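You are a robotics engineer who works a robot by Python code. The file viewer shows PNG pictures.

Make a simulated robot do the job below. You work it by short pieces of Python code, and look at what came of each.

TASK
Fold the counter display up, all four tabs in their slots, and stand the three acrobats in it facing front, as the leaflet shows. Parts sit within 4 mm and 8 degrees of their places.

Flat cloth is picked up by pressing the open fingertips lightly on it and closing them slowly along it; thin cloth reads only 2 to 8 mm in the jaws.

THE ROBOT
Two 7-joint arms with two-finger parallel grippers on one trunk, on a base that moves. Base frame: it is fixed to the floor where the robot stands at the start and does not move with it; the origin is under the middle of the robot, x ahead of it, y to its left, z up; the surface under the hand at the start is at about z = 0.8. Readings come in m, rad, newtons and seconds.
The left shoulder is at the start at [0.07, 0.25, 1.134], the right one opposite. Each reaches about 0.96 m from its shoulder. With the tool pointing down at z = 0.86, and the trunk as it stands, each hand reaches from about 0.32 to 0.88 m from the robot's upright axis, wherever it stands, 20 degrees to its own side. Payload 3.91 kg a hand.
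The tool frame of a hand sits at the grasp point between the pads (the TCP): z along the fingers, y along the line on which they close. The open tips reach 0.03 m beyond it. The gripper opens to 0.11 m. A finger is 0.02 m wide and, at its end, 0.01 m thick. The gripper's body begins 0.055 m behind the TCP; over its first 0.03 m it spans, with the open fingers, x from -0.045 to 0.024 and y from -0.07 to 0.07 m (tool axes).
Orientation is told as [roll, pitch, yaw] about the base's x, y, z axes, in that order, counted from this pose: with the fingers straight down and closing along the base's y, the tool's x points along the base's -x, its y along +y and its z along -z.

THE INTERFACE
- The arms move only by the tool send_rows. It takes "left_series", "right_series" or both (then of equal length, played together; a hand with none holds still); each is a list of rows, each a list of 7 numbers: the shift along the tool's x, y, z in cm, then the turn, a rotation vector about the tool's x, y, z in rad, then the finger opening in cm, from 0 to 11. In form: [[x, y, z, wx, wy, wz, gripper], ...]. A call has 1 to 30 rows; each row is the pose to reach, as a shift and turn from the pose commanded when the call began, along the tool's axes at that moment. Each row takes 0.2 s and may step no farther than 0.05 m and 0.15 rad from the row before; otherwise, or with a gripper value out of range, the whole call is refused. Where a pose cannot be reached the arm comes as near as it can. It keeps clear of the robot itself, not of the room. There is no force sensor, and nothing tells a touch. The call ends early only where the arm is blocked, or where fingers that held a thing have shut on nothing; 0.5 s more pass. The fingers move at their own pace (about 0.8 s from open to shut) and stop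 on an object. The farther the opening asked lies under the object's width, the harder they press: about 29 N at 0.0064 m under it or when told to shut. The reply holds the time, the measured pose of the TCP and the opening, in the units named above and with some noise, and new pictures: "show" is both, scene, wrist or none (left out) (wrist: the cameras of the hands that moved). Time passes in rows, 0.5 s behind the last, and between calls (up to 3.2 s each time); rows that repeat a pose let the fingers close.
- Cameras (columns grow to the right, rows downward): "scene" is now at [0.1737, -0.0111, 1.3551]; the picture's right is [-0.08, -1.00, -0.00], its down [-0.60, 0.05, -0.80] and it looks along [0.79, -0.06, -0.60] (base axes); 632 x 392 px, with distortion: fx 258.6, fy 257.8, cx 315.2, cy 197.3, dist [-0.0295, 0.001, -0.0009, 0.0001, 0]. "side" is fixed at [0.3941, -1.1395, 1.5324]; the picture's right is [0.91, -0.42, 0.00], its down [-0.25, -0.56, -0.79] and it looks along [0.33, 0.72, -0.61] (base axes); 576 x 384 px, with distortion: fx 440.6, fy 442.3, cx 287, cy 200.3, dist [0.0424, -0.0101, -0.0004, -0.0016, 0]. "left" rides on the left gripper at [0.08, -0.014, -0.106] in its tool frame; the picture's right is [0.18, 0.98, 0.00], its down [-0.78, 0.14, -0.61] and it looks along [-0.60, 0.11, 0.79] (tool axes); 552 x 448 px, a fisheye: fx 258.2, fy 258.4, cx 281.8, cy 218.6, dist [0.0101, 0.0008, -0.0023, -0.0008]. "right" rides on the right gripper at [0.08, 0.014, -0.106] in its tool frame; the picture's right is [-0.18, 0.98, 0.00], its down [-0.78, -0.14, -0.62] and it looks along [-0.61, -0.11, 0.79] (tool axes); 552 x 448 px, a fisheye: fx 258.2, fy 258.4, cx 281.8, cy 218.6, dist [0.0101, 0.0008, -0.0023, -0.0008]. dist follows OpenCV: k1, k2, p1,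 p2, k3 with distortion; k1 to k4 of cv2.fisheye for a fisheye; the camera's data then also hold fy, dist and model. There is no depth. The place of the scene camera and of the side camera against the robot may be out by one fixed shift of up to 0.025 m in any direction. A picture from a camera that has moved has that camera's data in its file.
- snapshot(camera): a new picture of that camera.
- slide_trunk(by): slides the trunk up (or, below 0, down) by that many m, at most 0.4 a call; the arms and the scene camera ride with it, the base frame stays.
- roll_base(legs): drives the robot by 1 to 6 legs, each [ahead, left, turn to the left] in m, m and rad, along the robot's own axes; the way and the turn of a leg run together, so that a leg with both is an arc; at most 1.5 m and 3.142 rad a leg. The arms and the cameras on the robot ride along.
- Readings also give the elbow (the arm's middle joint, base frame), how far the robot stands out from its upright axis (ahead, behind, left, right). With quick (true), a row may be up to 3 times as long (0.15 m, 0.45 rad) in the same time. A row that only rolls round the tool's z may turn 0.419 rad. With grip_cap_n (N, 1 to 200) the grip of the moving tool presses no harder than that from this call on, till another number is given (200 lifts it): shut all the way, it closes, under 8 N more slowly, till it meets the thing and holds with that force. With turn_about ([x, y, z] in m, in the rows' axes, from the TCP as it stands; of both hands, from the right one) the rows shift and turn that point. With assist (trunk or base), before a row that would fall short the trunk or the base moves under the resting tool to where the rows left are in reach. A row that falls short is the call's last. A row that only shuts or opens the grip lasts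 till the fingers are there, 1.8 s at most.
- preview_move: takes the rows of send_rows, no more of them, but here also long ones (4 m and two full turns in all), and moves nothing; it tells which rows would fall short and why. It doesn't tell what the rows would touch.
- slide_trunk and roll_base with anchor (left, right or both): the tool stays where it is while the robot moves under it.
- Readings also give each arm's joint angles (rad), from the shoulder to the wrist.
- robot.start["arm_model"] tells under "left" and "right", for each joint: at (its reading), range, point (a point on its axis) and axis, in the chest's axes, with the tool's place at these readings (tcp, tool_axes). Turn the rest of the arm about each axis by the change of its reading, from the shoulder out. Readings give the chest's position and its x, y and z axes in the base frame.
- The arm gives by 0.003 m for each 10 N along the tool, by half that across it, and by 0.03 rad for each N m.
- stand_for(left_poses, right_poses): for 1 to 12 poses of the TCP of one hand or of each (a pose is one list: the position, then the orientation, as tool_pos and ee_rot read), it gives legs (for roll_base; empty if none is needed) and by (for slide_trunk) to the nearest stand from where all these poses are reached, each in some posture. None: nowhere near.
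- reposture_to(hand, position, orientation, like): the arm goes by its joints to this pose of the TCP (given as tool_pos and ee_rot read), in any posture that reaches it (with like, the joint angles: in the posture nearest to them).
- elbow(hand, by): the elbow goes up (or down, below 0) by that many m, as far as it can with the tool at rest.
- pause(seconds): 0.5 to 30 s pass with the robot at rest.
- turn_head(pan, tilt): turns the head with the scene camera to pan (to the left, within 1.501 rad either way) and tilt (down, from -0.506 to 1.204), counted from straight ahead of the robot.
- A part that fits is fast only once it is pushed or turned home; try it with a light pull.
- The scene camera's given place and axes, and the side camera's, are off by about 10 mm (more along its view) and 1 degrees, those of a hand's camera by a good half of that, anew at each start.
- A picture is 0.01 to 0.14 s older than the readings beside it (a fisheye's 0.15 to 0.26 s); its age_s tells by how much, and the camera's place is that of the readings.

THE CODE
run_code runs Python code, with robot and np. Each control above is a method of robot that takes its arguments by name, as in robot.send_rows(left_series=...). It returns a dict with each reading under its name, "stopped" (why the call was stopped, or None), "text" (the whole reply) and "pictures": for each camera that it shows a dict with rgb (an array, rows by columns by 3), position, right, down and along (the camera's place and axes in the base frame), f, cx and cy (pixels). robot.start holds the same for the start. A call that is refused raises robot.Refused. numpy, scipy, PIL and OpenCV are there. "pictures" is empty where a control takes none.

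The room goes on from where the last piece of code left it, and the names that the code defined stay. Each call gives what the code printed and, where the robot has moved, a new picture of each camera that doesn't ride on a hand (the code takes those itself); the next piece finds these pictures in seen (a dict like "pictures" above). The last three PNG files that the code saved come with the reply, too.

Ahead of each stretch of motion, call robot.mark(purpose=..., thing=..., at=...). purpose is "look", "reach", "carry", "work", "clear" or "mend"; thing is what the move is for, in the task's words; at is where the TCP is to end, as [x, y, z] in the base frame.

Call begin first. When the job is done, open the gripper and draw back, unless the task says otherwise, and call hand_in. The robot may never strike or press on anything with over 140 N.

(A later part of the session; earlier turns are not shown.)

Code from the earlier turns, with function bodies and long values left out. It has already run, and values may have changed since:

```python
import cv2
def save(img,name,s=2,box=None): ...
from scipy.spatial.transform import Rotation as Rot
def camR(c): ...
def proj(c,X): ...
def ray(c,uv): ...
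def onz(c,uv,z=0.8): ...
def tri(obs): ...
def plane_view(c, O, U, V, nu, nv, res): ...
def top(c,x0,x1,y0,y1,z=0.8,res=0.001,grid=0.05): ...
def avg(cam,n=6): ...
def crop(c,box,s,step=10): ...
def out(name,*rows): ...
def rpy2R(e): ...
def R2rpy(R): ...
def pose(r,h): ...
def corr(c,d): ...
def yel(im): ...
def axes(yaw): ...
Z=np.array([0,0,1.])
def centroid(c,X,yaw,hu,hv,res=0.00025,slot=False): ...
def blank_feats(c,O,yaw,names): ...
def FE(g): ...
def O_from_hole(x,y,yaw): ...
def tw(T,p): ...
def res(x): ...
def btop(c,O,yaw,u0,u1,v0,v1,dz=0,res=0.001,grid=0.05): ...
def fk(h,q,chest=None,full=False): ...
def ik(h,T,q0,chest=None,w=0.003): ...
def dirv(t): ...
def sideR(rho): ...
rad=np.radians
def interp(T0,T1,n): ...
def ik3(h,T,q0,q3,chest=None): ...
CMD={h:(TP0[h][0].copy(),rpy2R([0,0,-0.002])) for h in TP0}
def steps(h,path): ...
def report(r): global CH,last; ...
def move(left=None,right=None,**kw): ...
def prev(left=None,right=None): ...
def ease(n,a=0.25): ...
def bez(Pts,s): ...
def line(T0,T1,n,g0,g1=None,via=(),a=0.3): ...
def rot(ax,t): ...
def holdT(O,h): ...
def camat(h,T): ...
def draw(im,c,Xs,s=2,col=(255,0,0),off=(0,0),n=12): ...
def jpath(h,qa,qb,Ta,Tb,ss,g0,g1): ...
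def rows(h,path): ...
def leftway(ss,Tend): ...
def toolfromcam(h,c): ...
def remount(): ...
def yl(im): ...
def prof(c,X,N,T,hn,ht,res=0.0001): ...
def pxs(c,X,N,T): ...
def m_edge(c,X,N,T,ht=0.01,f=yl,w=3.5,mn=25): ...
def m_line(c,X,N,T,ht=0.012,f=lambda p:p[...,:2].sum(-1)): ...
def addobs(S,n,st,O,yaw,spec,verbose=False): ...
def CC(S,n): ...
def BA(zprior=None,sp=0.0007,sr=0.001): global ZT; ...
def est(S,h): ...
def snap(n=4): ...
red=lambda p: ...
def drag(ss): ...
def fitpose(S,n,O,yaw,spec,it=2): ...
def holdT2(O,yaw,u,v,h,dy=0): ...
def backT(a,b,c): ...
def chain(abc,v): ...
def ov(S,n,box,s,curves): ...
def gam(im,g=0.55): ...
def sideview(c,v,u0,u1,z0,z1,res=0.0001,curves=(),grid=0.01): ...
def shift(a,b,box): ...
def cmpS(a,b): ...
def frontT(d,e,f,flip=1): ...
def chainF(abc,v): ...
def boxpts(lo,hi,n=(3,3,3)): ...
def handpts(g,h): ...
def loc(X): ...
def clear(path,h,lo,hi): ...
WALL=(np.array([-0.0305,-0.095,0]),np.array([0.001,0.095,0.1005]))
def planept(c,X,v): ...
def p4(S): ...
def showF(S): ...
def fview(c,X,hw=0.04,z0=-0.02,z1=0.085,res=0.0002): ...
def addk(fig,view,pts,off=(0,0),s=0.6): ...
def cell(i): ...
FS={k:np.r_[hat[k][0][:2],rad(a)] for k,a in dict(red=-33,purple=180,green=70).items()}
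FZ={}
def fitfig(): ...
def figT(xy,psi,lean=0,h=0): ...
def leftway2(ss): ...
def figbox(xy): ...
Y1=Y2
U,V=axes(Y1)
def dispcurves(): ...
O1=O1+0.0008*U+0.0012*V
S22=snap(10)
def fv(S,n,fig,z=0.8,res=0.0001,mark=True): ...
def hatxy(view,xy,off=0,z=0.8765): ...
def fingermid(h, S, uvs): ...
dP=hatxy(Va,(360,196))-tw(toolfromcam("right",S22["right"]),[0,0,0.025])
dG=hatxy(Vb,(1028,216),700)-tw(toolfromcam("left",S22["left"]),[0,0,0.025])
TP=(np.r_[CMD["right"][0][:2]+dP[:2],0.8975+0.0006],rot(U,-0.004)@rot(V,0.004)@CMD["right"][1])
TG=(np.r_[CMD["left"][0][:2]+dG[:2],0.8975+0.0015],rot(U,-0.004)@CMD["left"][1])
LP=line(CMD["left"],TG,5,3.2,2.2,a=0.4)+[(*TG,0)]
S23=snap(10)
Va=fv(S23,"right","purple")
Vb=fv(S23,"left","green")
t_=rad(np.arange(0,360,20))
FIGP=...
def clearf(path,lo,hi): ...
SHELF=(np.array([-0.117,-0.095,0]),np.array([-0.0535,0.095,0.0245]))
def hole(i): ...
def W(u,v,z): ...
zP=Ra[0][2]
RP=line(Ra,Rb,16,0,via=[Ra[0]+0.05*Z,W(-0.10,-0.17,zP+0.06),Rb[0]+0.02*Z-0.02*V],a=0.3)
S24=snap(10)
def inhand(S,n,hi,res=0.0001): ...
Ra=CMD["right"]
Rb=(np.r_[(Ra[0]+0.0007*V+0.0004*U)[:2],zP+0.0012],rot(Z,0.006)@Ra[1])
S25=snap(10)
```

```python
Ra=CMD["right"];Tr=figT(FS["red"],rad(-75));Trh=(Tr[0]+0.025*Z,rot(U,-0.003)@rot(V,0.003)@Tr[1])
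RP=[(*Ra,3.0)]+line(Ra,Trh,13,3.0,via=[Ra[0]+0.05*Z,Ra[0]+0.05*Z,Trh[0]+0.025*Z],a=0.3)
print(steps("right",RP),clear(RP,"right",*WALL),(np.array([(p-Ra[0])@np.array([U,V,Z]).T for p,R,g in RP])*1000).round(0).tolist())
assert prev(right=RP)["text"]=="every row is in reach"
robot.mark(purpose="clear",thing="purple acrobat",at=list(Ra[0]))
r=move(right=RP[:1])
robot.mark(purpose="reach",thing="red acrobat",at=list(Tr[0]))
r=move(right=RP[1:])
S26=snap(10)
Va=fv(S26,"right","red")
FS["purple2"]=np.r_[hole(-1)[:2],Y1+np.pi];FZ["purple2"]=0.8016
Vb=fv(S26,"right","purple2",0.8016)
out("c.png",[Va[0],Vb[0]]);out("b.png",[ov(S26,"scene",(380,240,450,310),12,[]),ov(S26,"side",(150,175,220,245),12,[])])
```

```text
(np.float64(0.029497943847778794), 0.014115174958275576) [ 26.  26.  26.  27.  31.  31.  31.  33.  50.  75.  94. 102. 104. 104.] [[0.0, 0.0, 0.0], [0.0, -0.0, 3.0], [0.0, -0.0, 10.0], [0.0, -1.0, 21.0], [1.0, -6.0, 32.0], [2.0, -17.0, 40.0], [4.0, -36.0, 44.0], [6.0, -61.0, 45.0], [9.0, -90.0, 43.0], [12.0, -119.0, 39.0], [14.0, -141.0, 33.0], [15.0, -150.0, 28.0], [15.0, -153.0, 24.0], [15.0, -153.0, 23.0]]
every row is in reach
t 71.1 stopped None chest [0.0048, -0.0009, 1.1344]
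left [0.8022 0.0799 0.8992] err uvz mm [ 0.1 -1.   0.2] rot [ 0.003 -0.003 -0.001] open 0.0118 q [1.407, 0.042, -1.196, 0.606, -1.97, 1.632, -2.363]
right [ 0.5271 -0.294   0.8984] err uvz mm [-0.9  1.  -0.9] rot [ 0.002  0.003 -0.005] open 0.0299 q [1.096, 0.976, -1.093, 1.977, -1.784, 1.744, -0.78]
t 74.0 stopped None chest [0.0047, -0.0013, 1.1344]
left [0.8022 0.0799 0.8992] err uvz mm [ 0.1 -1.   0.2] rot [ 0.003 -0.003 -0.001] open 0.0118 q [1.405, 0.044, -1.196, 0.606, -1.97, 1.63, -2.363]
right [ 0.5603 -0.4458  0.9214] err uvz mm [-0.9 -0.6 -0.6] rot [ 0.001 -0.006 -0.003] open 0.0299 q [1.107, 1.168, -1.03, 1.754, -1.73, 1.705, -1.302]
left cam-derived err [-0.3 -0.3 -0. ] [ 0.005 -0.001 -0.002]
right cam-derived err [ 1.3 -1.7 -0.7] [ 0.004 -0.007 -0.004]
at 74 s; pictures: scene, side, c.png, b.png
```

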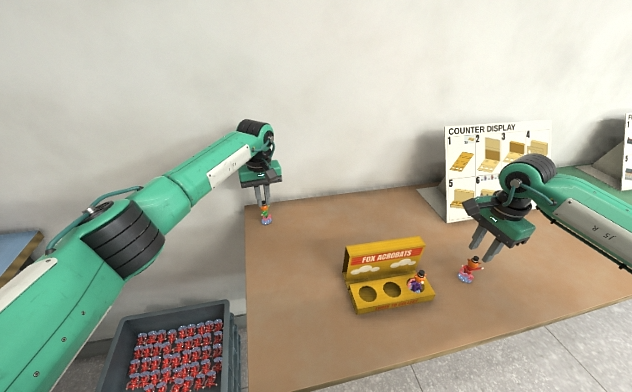

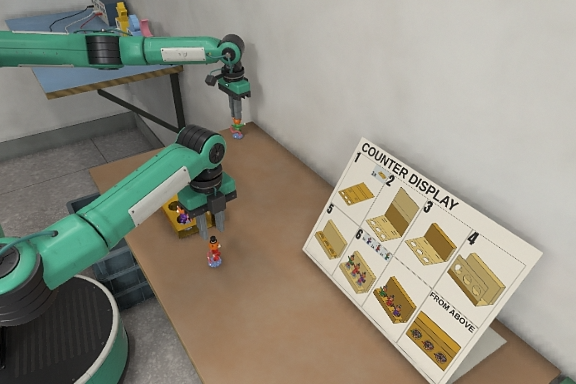

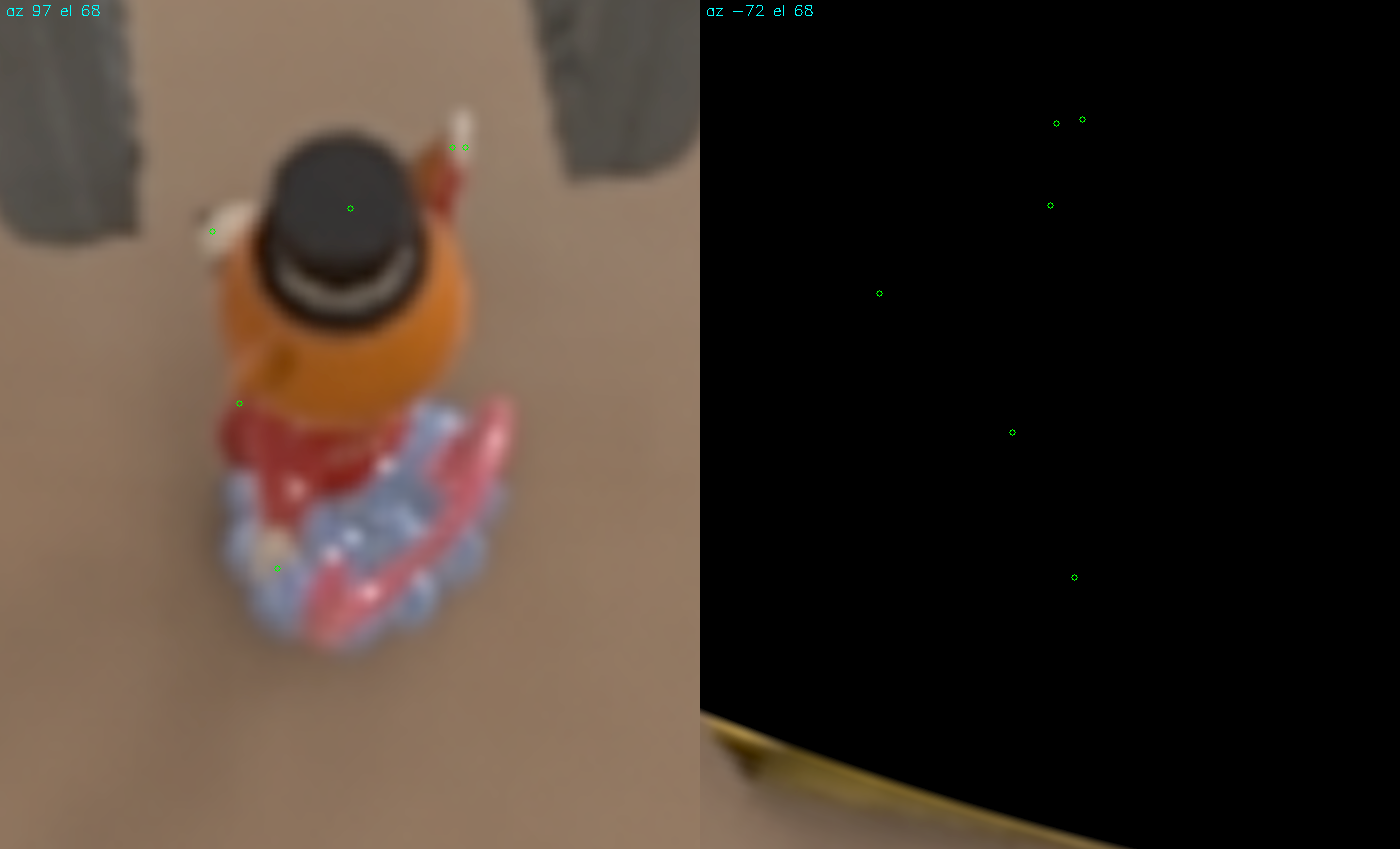

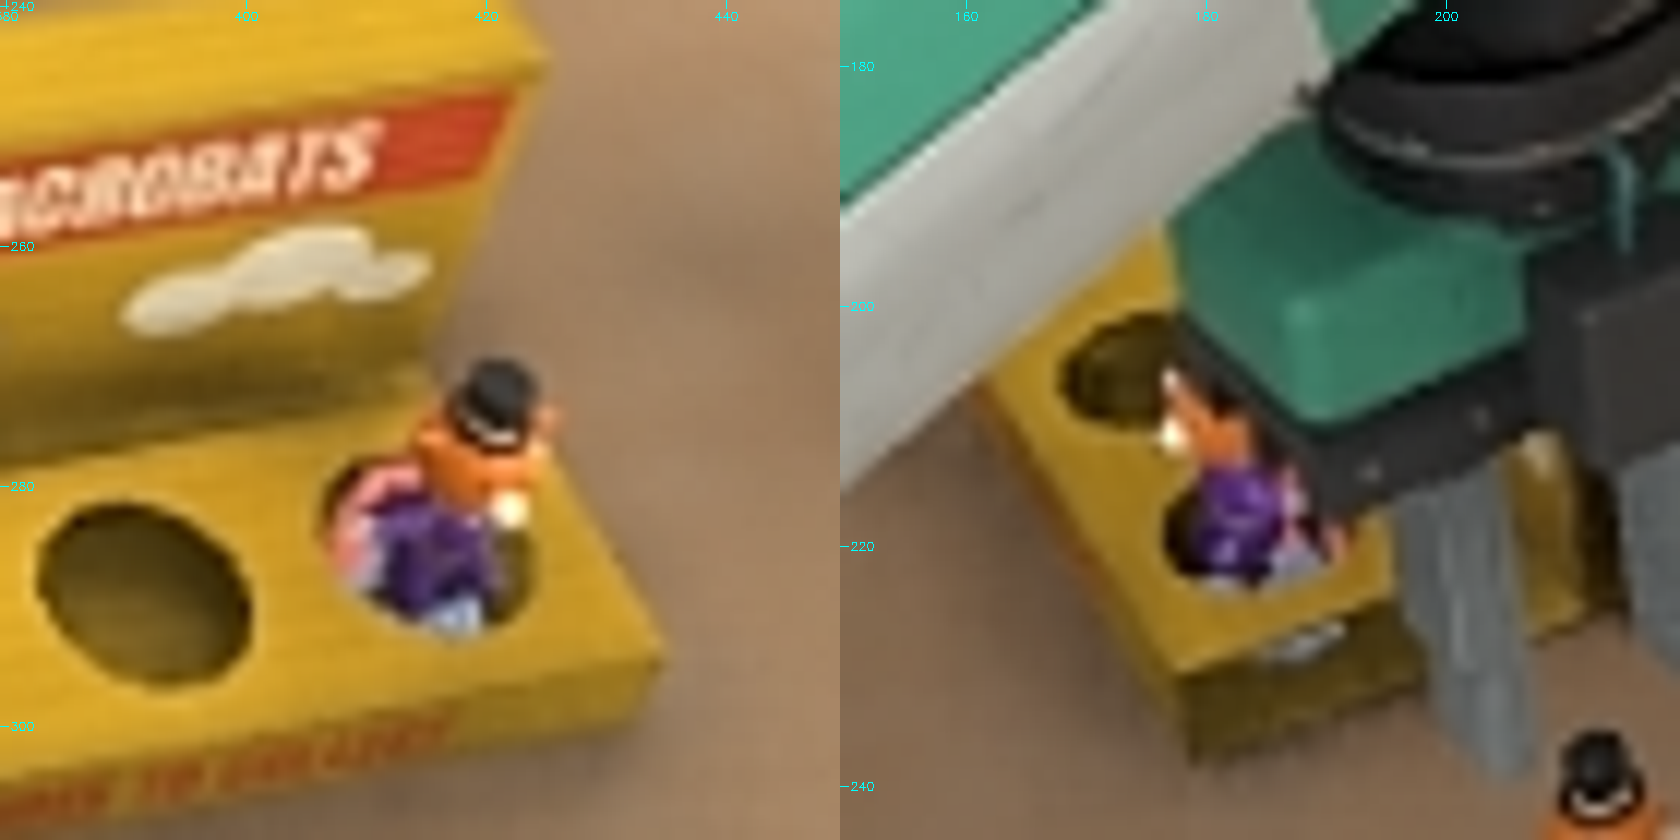

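```python
del FS["purple2"]
addk("red",Va,dict(hat=(343,195),eL=(232,390),eR=(443,135),nose=(203,218),hR=(461,135),hL=(272,556)));fitfig()
dP=hatxy(Va,(343,195))-tw(toolfromcam("right",S26["right"]),[0,0,0.025]);print(dP)
assert np.abs(dP[:2]).max()<0.003
TP=(np.r_[CMD["right"][0][:2]+dP[:2],0.8975+0.0006],rot(U,-0.002)@rot(V,0.004)@CMD["right"][1])
r=move(right=line(CMD["right"],TP,5,3.0,2.2,a=0.4)+[(*TP,0)],grip_cap_n=12)
S27=snap(8)
assert 0.010<r["right_opening"]<0.0135
Va=fv(S27,"right","red");out("c.png",Va[0])
Ra=CMD["right"];zP=Ra[0][2]
Rb=(np.r_[hole(0)[:2],zP+0.033],rot(Z,Y1+0.004+np.pi-FS["red"][2])@Ra[1])
n=23
RP=line(Ra,Rb,n,0,via=[Ra[0]+0.04*Z,W(-0.20,-0.13,zP+0.05),W(-0.20,0.02,zP+0.05)],a=0.25)
rv=Rot.from_matrix(Rb[1]@Ra[1].T).as_rotvec()
RP=[(p,Rot.from_rotvec(rv*t).as_matrix()@Ra[1],0) for (p,_,_),t in zip(RP,np.r_[0,0,ease(n-2,0.15)])]
print(steps("right",RP))
def clearfig(path,xy): return np.array([np.linalg.norm(p[:2]-xy[:2]) for p,R,g in path]).round(3)
for nm,b in dict(wall=WALL,shelf=SHELF).items(): print(nm,clearf(RP,*b),clear(RP,"right",*b).min());assert clearf(RP,*b).min()>6
print(clearfig(RP,hole(-1)));assert clearfig(RP,hole(-1)).min()>=0.058
assert prev(right=RP)["text"]=="every row is in reach"
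robot.mark(purpose="carry",thing="red acrobat",at=list(Rb[0]-0.0315*Z))
r=move(right=RP)
S28=snap(10)
print("in-hand shift",shift(S27["right"],S28["right"],(275,143,295,168)))
out("a.png",[inhand(S28,"right",0),gam(btop(CC(S28,"right"),O1,Y1,-0.15,-0.04,-0.11,0.11,dz=0.0245,res=0.00025,grid=0.01))])
out("b.png",[ov(S28,"scene",(360,240,430,310),12,dispcurves()[4:]),ov(S28,"side",(145,165,215,235),12,dispcurves()[4:])])
```

```text
{'hat': [0.0, 0.0, 76.6], 'nose': [16.3, 0.0, 53.2], 'eL': [0.2, 15.3, 64.5], 'eR': [0.2, -15.3, 64.5], 'hR': [4.4, -24.9, 46.3], 'hL': [-6.3, 19.7, 41.6]} rms 0.54
red [ 0.5614 -0.4454] -30.0 +- 0.7
purple [ 0.7033 -0.4073] 178.5 +- 0.8
green [0.8034 0.0809] 52.6 +- 0.9
[]
[-0.0009  0.0003 -0.0198]
t 76.5 stopped None chest [0.0046, -0.0013, 1.1344]
left [0.8022 0.0799 0.8992] err uvz mm [ 0.1 -1.   0.2] rot [ 0.003 -0.003 -0.001] open 0.0118 q [1.407, 0.042, -1.196, 0.604, -1.97, 1.63, -2.363]
right [ 0.5609 -0.4435  0.8964] err uvz mm [ 0.8  1.2 -1.7] rot [ 0.002 -0.003 -0.003] open 0.0116 q [1.07, 1.164, -1.045, 1.752, -1.754, 1.665, -1.3]
left cam-derived err [-0.3 -0.3 -0. ] [ 0.005 -0.001 -0.002]
right cam-derived err [ 1.7 -0.1 -1.5] [ 0.003 -0.001 -0.005]
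(np.float64(0.021341339786300026), 0.13983881841697093)
wall [ 96.  96.  96.  95.  93.  90.  88.  86.  87.  89.  93.  98. 103. 105. 103.  98.  88.  74.  60.  48.  37.  31.  29.] 43.0
shelf [91. 91. 92. 90. 86. 80. 70. 57. 43. 32. 27. 28. 32. 34. 32. 27. 20. 15. 13. 11.  9.  8.  8.] 76.0
[0.153 0.152 0.152 0.149 0.144 0.137 0.126 0.115 0.104 0.094 0.086 0.08  0.077 0.076 0.076 0.076 0.075 0.072 0.068 0.064 0.062 0.06  0.06 ]
every row is in reach
t 81.6 stopped None chest [0.005, -0.0007, 1.1347]
left [0.8022 0.0798 0.8992] err uvz mm [ 0.1 -1.1  0.2] rot [ 0.003 -0.003 -0.001] open 0.0118 q [1.405, 0.042, -1.196, 0.606, -1.97, 1.632, -2.361]
right [ 0.5202 -0.2351  0.9304] err uvz mm [-0.4  1.  -0.7] rot [-0.    -0.001  0.004] open 0.0116 q [1.22, 0.88, -1.168, 2.019, -1.719, 1.77, 1.74]
left cam-derived err [-0.2 -0.3 -0. ] [ 0.004 -0.001 -0.002]
right cam-derived err [-0.8 -0.5 -1.2] [ 0.001 -0.     0.001]
in-hand shift [-0.95  0.17]
foot under hat [-0.0886  0.0004  0.0316]
at 82 s; pictures: scene, side, c.png, a.png, b.png
```

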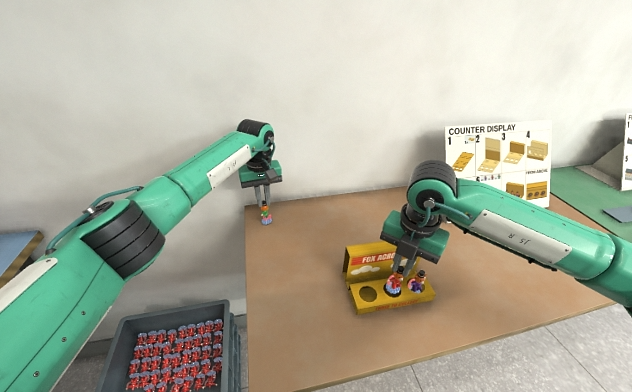

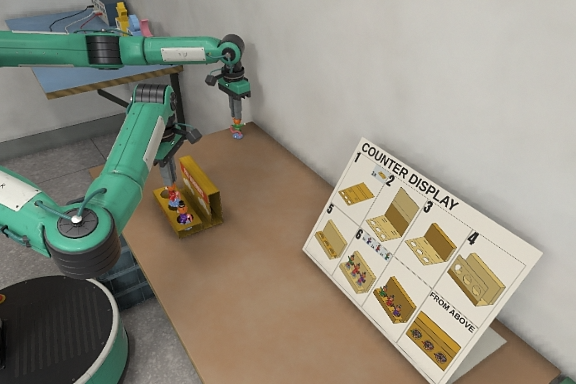

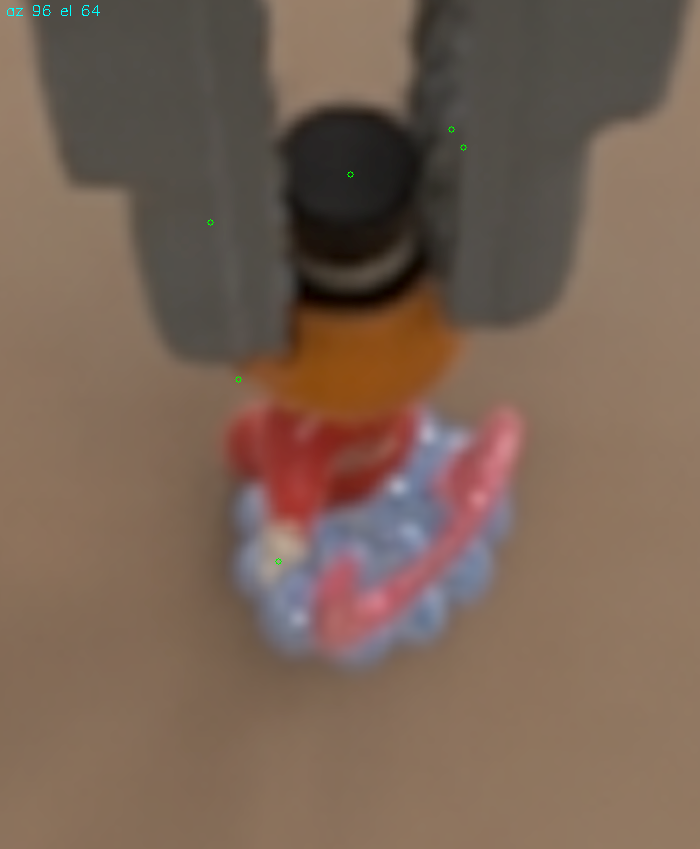

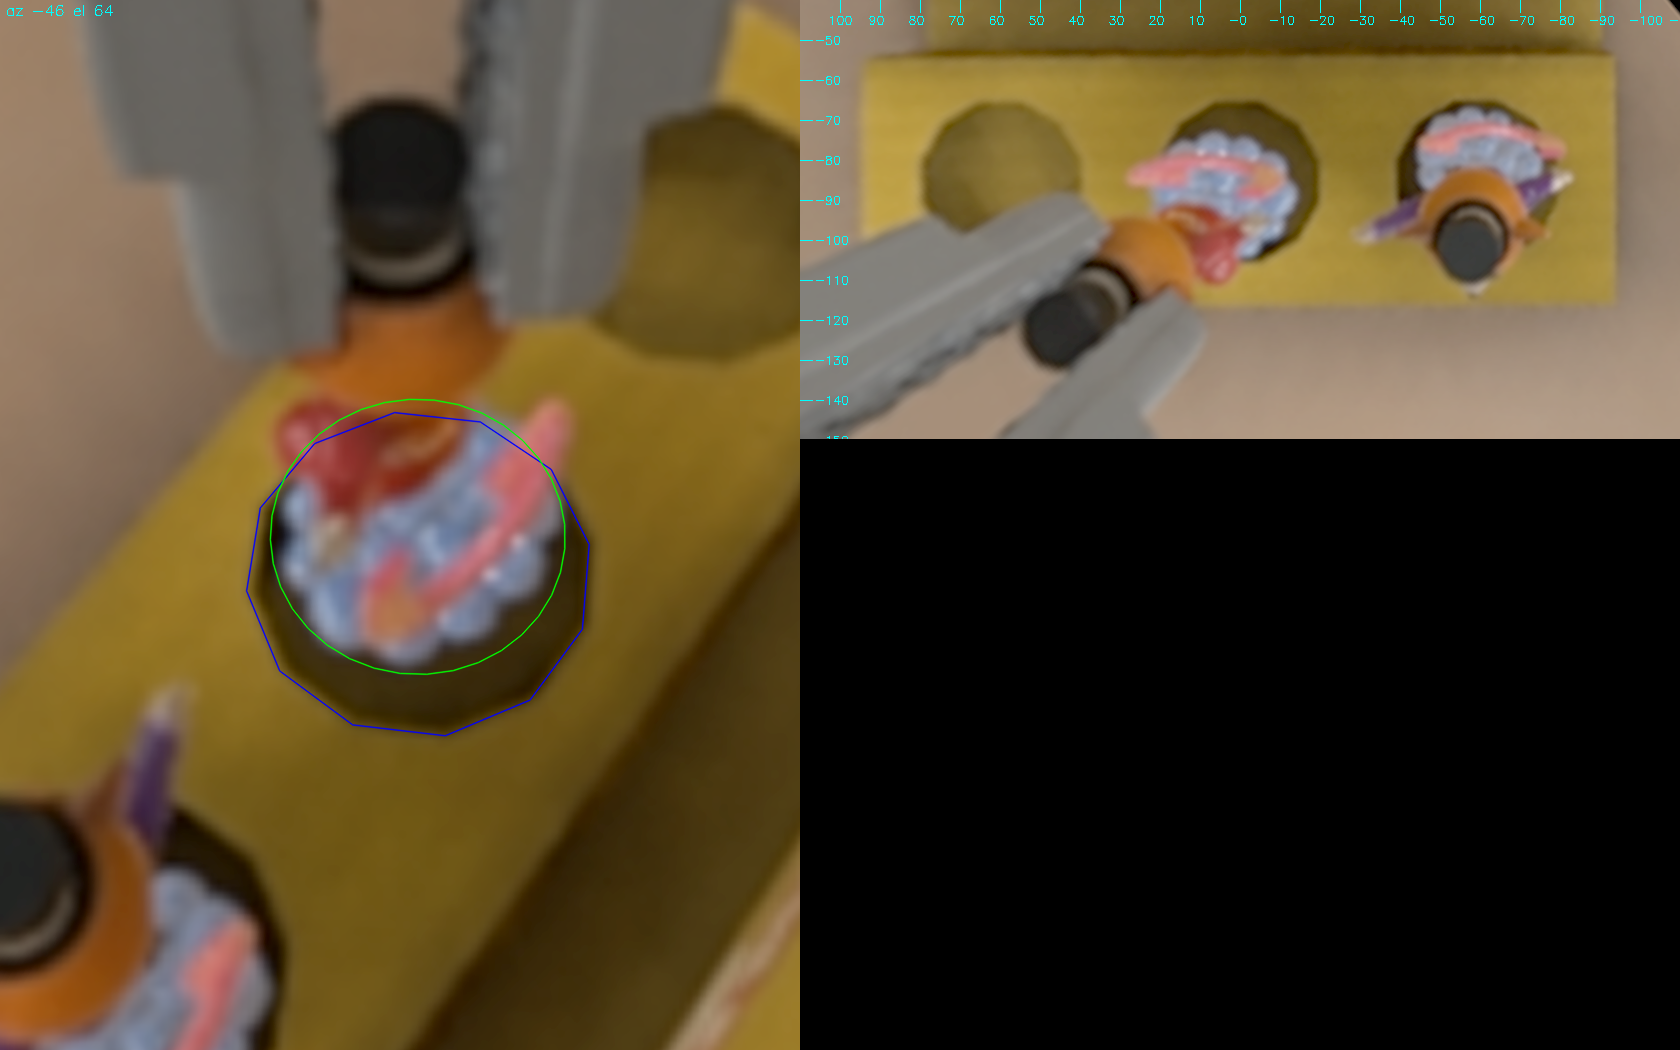

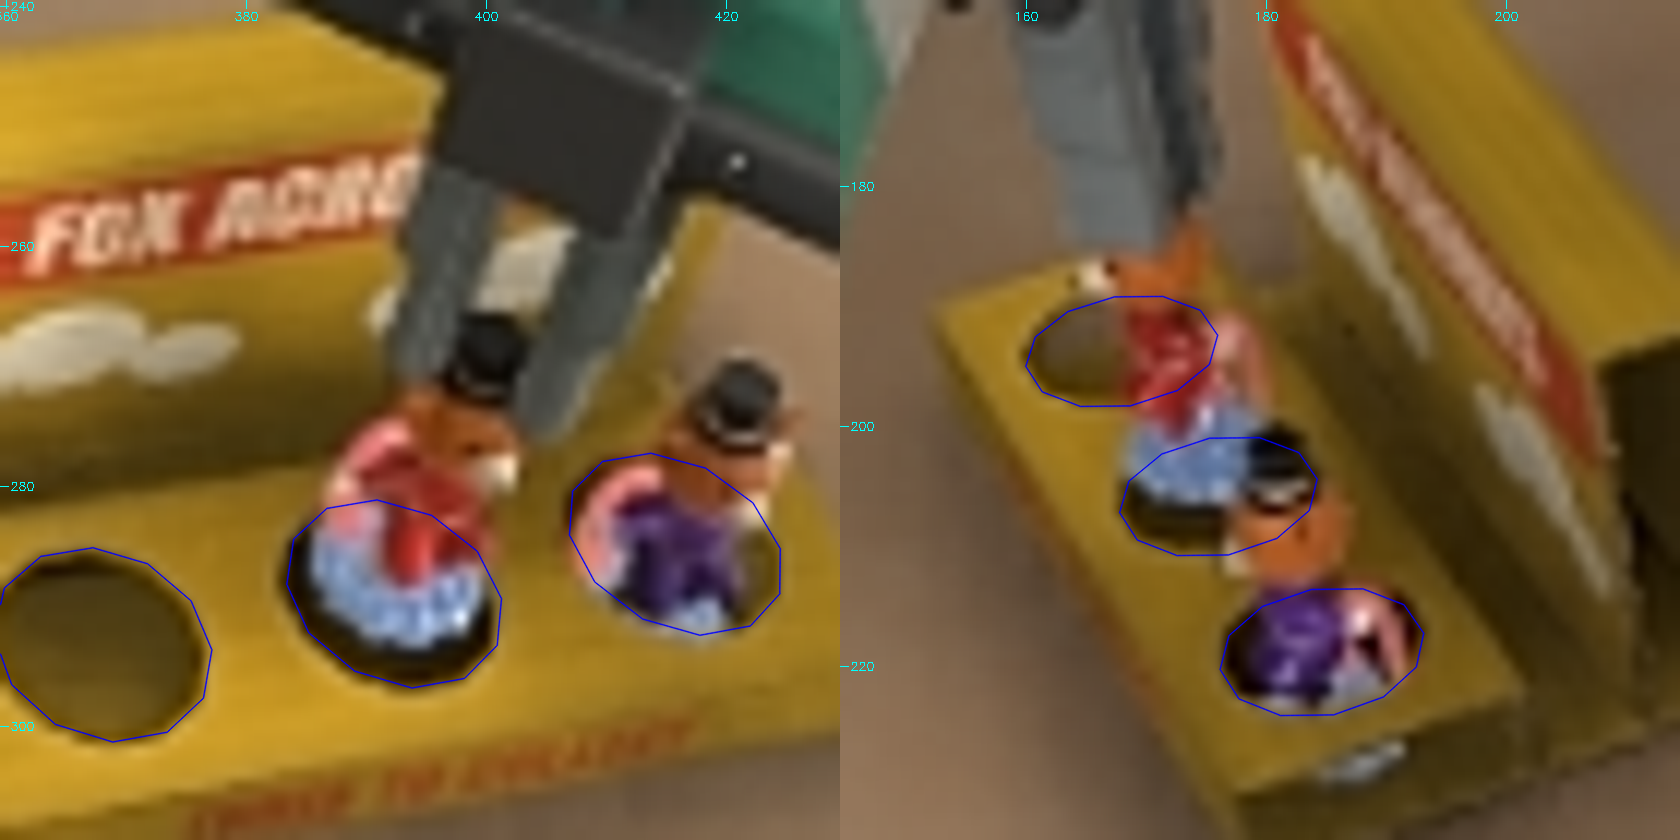

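```python
FS["purple2"]=np.r_[hole(-1)[:2],Y1+np.pi]
Vb=fv(S28,"right","purple2",0.8016)
T=toolfromcam("right",S28["right"]);X=tw(T,[0,0,0.0965]);FS["red2"]=np.r_[X[:2],Y1+np.pi]
Vc=fv(S28,"right","red2",X[2]);del FS["red2"],FS["purple2"]
out("a.png",[Vb[0],Vc[0]],[crop(S27["right"],(260,125,315,190),10),crop(S28["right"],(260,125,315,190),10)])
c=CC(S28,"right");print(loc(c["position"]))
for v in (-0.08,-0.03,0.03,0.08): print(v,loc(m_edge(c,O1+0.0245*Z-0.0537*U+v*V,U,V,0.005,mn=5)[0]))
for v in (-0.08,-0.03,-0.005): print(v,loc(m_edge(c,O1+0.0245*Z-0.1168*U+v*V,U,V,0.005)[0]))
for v in (-0.095,0.095): print(v,loc(m_edge(c,O1+0.0245*Z-0.075*U+v*V,V,U,0.008)[0]))
```

```text
[-0.041  -0.0633  0.2325]
-0.08 [-0.0539 -0.08    0.0245]
-0.03 [-0.0539 -0.03    0.0245]
0.03 [-0.0543  0.03    0.0245]
0.08 [-0.0545  0.08    0.0245]
-0.08 [-0.1159 -0.08    0.0245]
-0.03 [-0.1161 -0.03    0.0245]
-0.005 [-0.1162 -0.005   0.0245]
-0.095 [-0.075  -0.0936  0.0245]
0.095 [-0.075   0.0946  0.0245]
at 82 s; pictures: a.png
```

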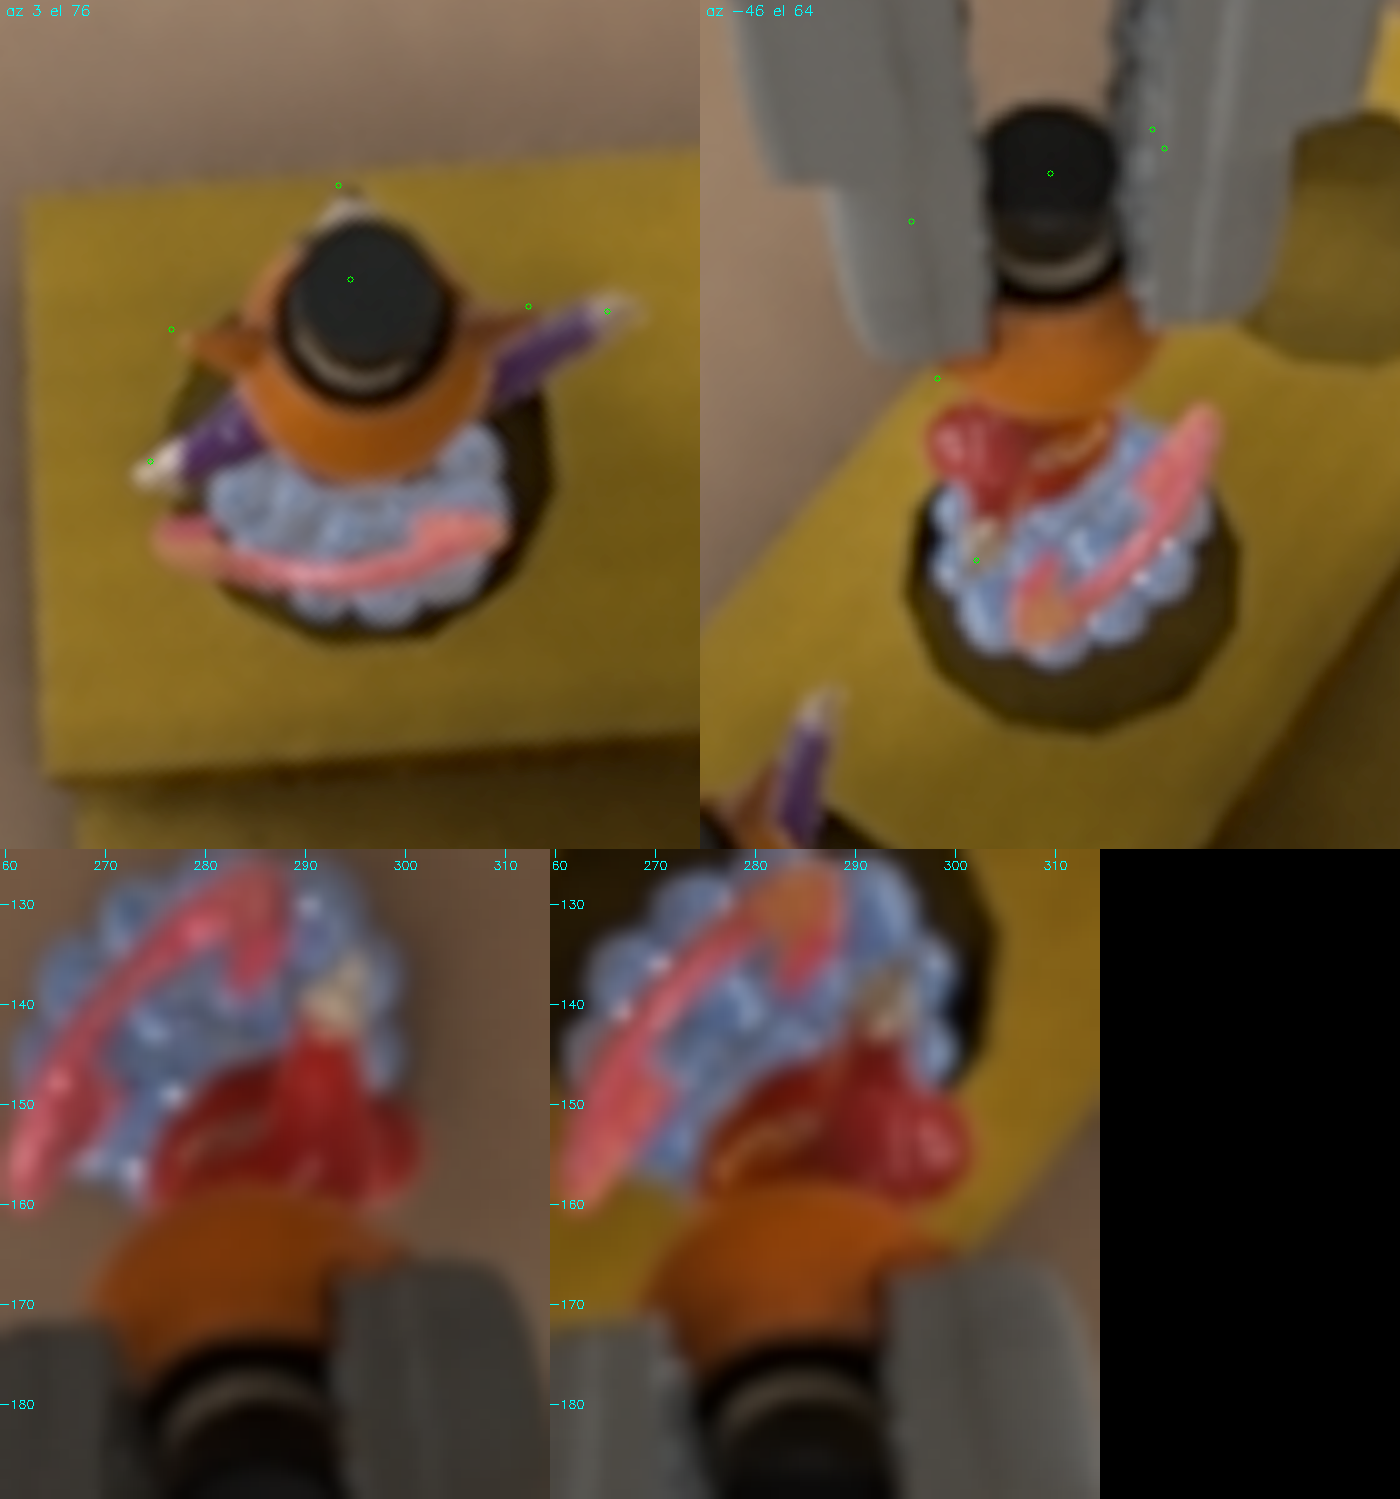

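```python
Ra=CMD["right"];Rb=(np.r_[(Ra[0]+0.0011*U-0.0002*V)[:2],zP+0.0009],Ra[1])
r=move(right=line(Ra,Rb,7,0,via=[np.r_[Rb[0][:2],zP+0.014]],a=0.4))
S29=snap(10)
print("display shift",shift(S28["scene"],S29["scene"],(340,242,372,318)))
out("a.png",[inhand(S29,"right",0),gam(btop(CC(S29,"right"),O1,Y1,-0.15,-0.04,-0.11,0.11,dz=0.0245,res=0.00025,grid=0.01))])
# plan the next stretch
La=CMD["left"];zG=La[0][2]
Lb=(np.r_[hole(1)[:2],zG+0.033],rot(Z,Y1+0.004+np.pi-FS["green"][2])@La[1]);n=24
LP=line(La,Lb,n,0,via=[La[0]+0.05*Z,W(-0.10,0.21,zG+0.06),Lb[0]+0.02*Z+0.03*V-0.01*U],a=0.25)
rv=Rot.from_matrix(Lb[1]@La[1].T).as_rotvec()
LP=[(p,Rot.from_rotvec(rv*t).as_matrix()@La[1],0) for (p,_,_),t in zip(LP,np.r_[0,0,0,ease(n-3,0.15)])]
ROOM=(np.array([0.316,-2,-1]),np.array([1,2,2]))
print(steps("left",LP))
for nm,b in dict(wall=WALL,shelf=SHELF,room=ROOM).items(): print(nm,clearf(LP,*b).min(),clear(LP,"left",*b).min())
print(clearfig(LP,hole(0)).min())
Ra=CMD["right"];Rb=(W(-0.07,-0.22,1.02),Ra[1])
RP=line(Ra,Rb,14,3.0,via=[Ra[0]+0.07*Z,Ra[0]+0.10*Z],a=0.3)
RP=[(p,R,g) for (p,R,_),g in zip(RP,np.clip(3+(np.arange(14)-4)*1.2,3,11))];RP+=[RP[-1]]*(n-14)
print(steps("right",RP),clear(RP,"right",*WALL).min(),clear(RP,"right",*figbox(hole(-1))))
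prev(LP,RP)
```

```text
t 83.4 stopped None chest [0.0049, -0.0007, 1.1347]
left [0.8022 0.0798 0.8992] err uvz mm [ 0.1 -1.1  0.2] rot [ 0.003 -0.003 -0.001] open 0.0118 q [1.405, 0.042, -1.196, 0.606, -1.97, 1.63, -2.361]
right [ 0.5217 -0.2345  0.8991] err uvz mm [0.  1.6 0.1] rot [-0.    -0.001  0.005] open 0.0116 q [1.173, 0.878, -1.194, 2.005, -1.775, 1.721, 1.723]
left cam-derived err [-0.2 -0.4 -0. ] [ 0.004 -0.001 -0.002]
right cam-derived err [-0.7  0.   0. ] [ 0.002 -0.003  0.005]
display shift [ 0.03 -0.01]
foot under hat [-0.0872  0.0008  0.0007]
(np.float64(0.03510620464761881), 0.13144631456186917)
wall 23.0 41.0
shelf 9.0 77.0
room 59.0 39.0
0.06
(np.float64(0.0409683783650023), 0.0) 27.0 [  7.   7.  15.  29.  44.  58.  71.  81.  91. 100. 110. 123. 136. 141. 141. 141. 141. 141. 141. 141. 141. 141. 141. 141.]
every row is in reach
at 83 s; pictures: scene, side, a.png
```

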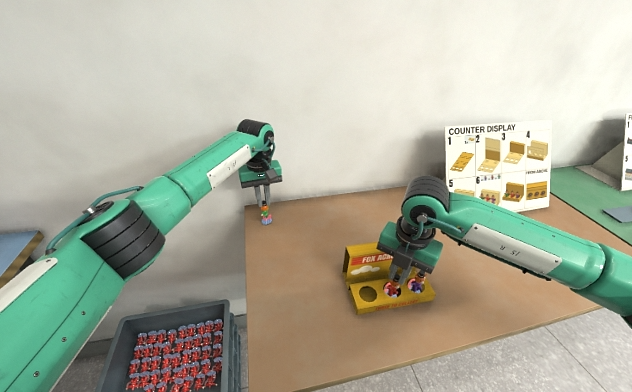

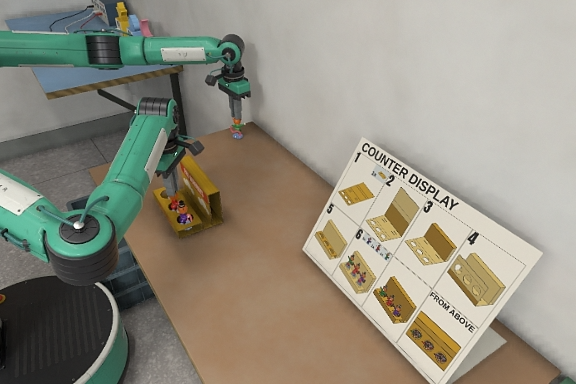

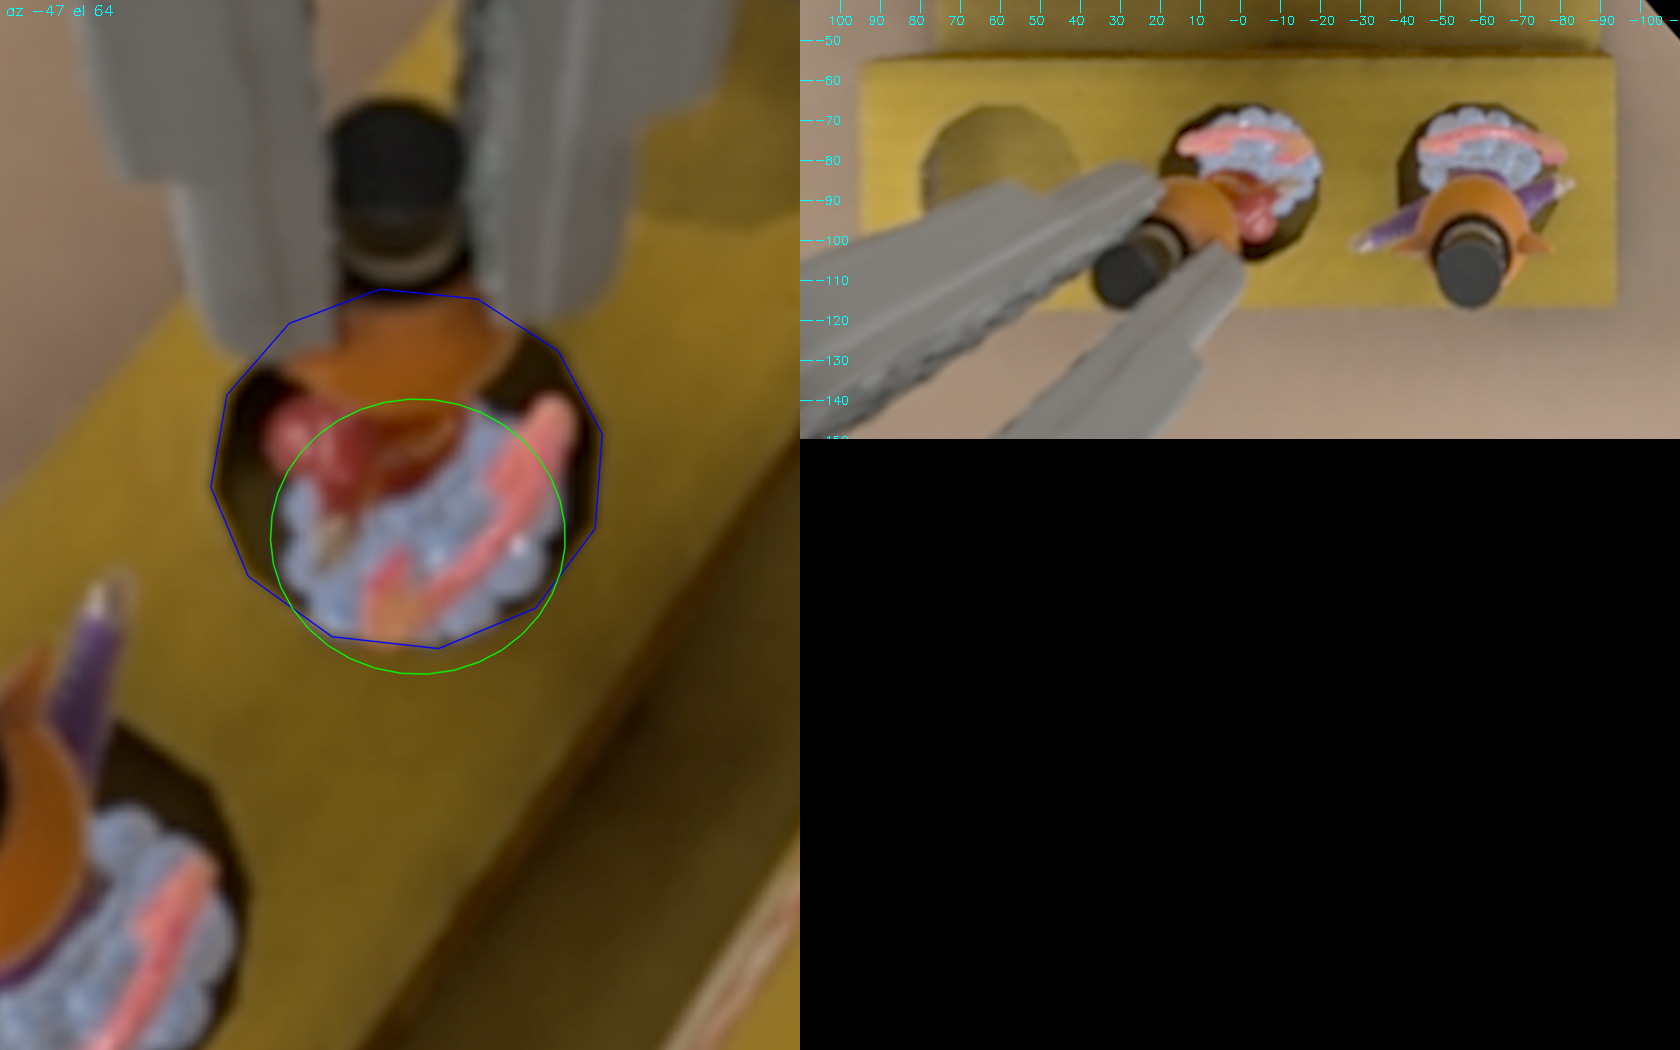

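```python
robot.mark(purpose="clear",thing="red acrobat",at=list(Rb[0]))
r=move(right=[(*Ra,3.0)])
robot.mark(purpose="carry",thing="green acrobat",at=list(Lb[0]-0.0315*Z))
r=move(LP,RP)
S30=snap(10)
T=toolfromcam("left",S30["left"]);X=tw(T,[0,0,0.099]);FS["g2"]=np.r_[X[:2],Y1+np.pi]
Vc=fv(S30,"left","g2",X[2]);del FS["g2"]
out("a.png",[inhand(S30,"left",1),gam(btop(CC(S30,"left"),O1,Y1,-0.15,-0.04,-0.11,0.11,dz=0.0245,res=0.00025,grid=0.01))])
out("b.png",[Vc[0],crop(S23["left"],(250,120,305,190),9),crop(S30["left"],(250,120,305,190),9)])
out("c.png",[ov(S30,"scene",(345,240,435,310),10,dispcurves()[4:]),ov(S30,"side",(145,165,215,235),10,dispcurves()[4:])])
```

```text
t 83.9 stopped None chest [0.0049, -0.0007, 1.1347]
left [0.8022 0.0798 0.8992] err uvz mm [ 0.1 -1.1  0.2] rot [ 0.003 -0.003 -0.001] open 0.0118 q [1.405, 0.042, -1.196, 0.606, -1.97, 1.63, -2.361]
right [ 0.5219 -0.2349  0.8991] err uvz mm [0.2 1.2 0.1] rot [ 0.003  0.001 -0.006] open 0.0294 q [1.171, 0.878, -1.192, 2.005, -1.773, 1.721, 1.73]
t 89.5 stopped None chest [0.0039, -0.0027, 1.1343]
left [ 0.5128 -0.177   0.9312] err uvz mm [-0.9 -0.5 -0.8] rot [-0.001  0.004 -0.003] open 0.0118 q [1.391, -0.106, -1.391, 1.417, -1.785, 1.737, 0.953]
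right [ 0.5659 -0.4506  1.0188] err uvz mm [ 1.4  1.6 -1.2] rot [ 0.007  0.002 -0.003] open 0.1101 q [1.353, 1.161, -1.086, 1.71, -1.611, 1.855, 1.189]
left cam-derived err [ 0.7  0.2 -1. ] [-0.001  0.004 -0.004]
right cam-derived err [ 1.7 -0.4 -2.1] [ 0.006 -0.    -0.001]
foot under hat [-0.0875  0.0604  0.0327]
at 90 s; pictures: scene, side, a.png, b.png, c.png
```

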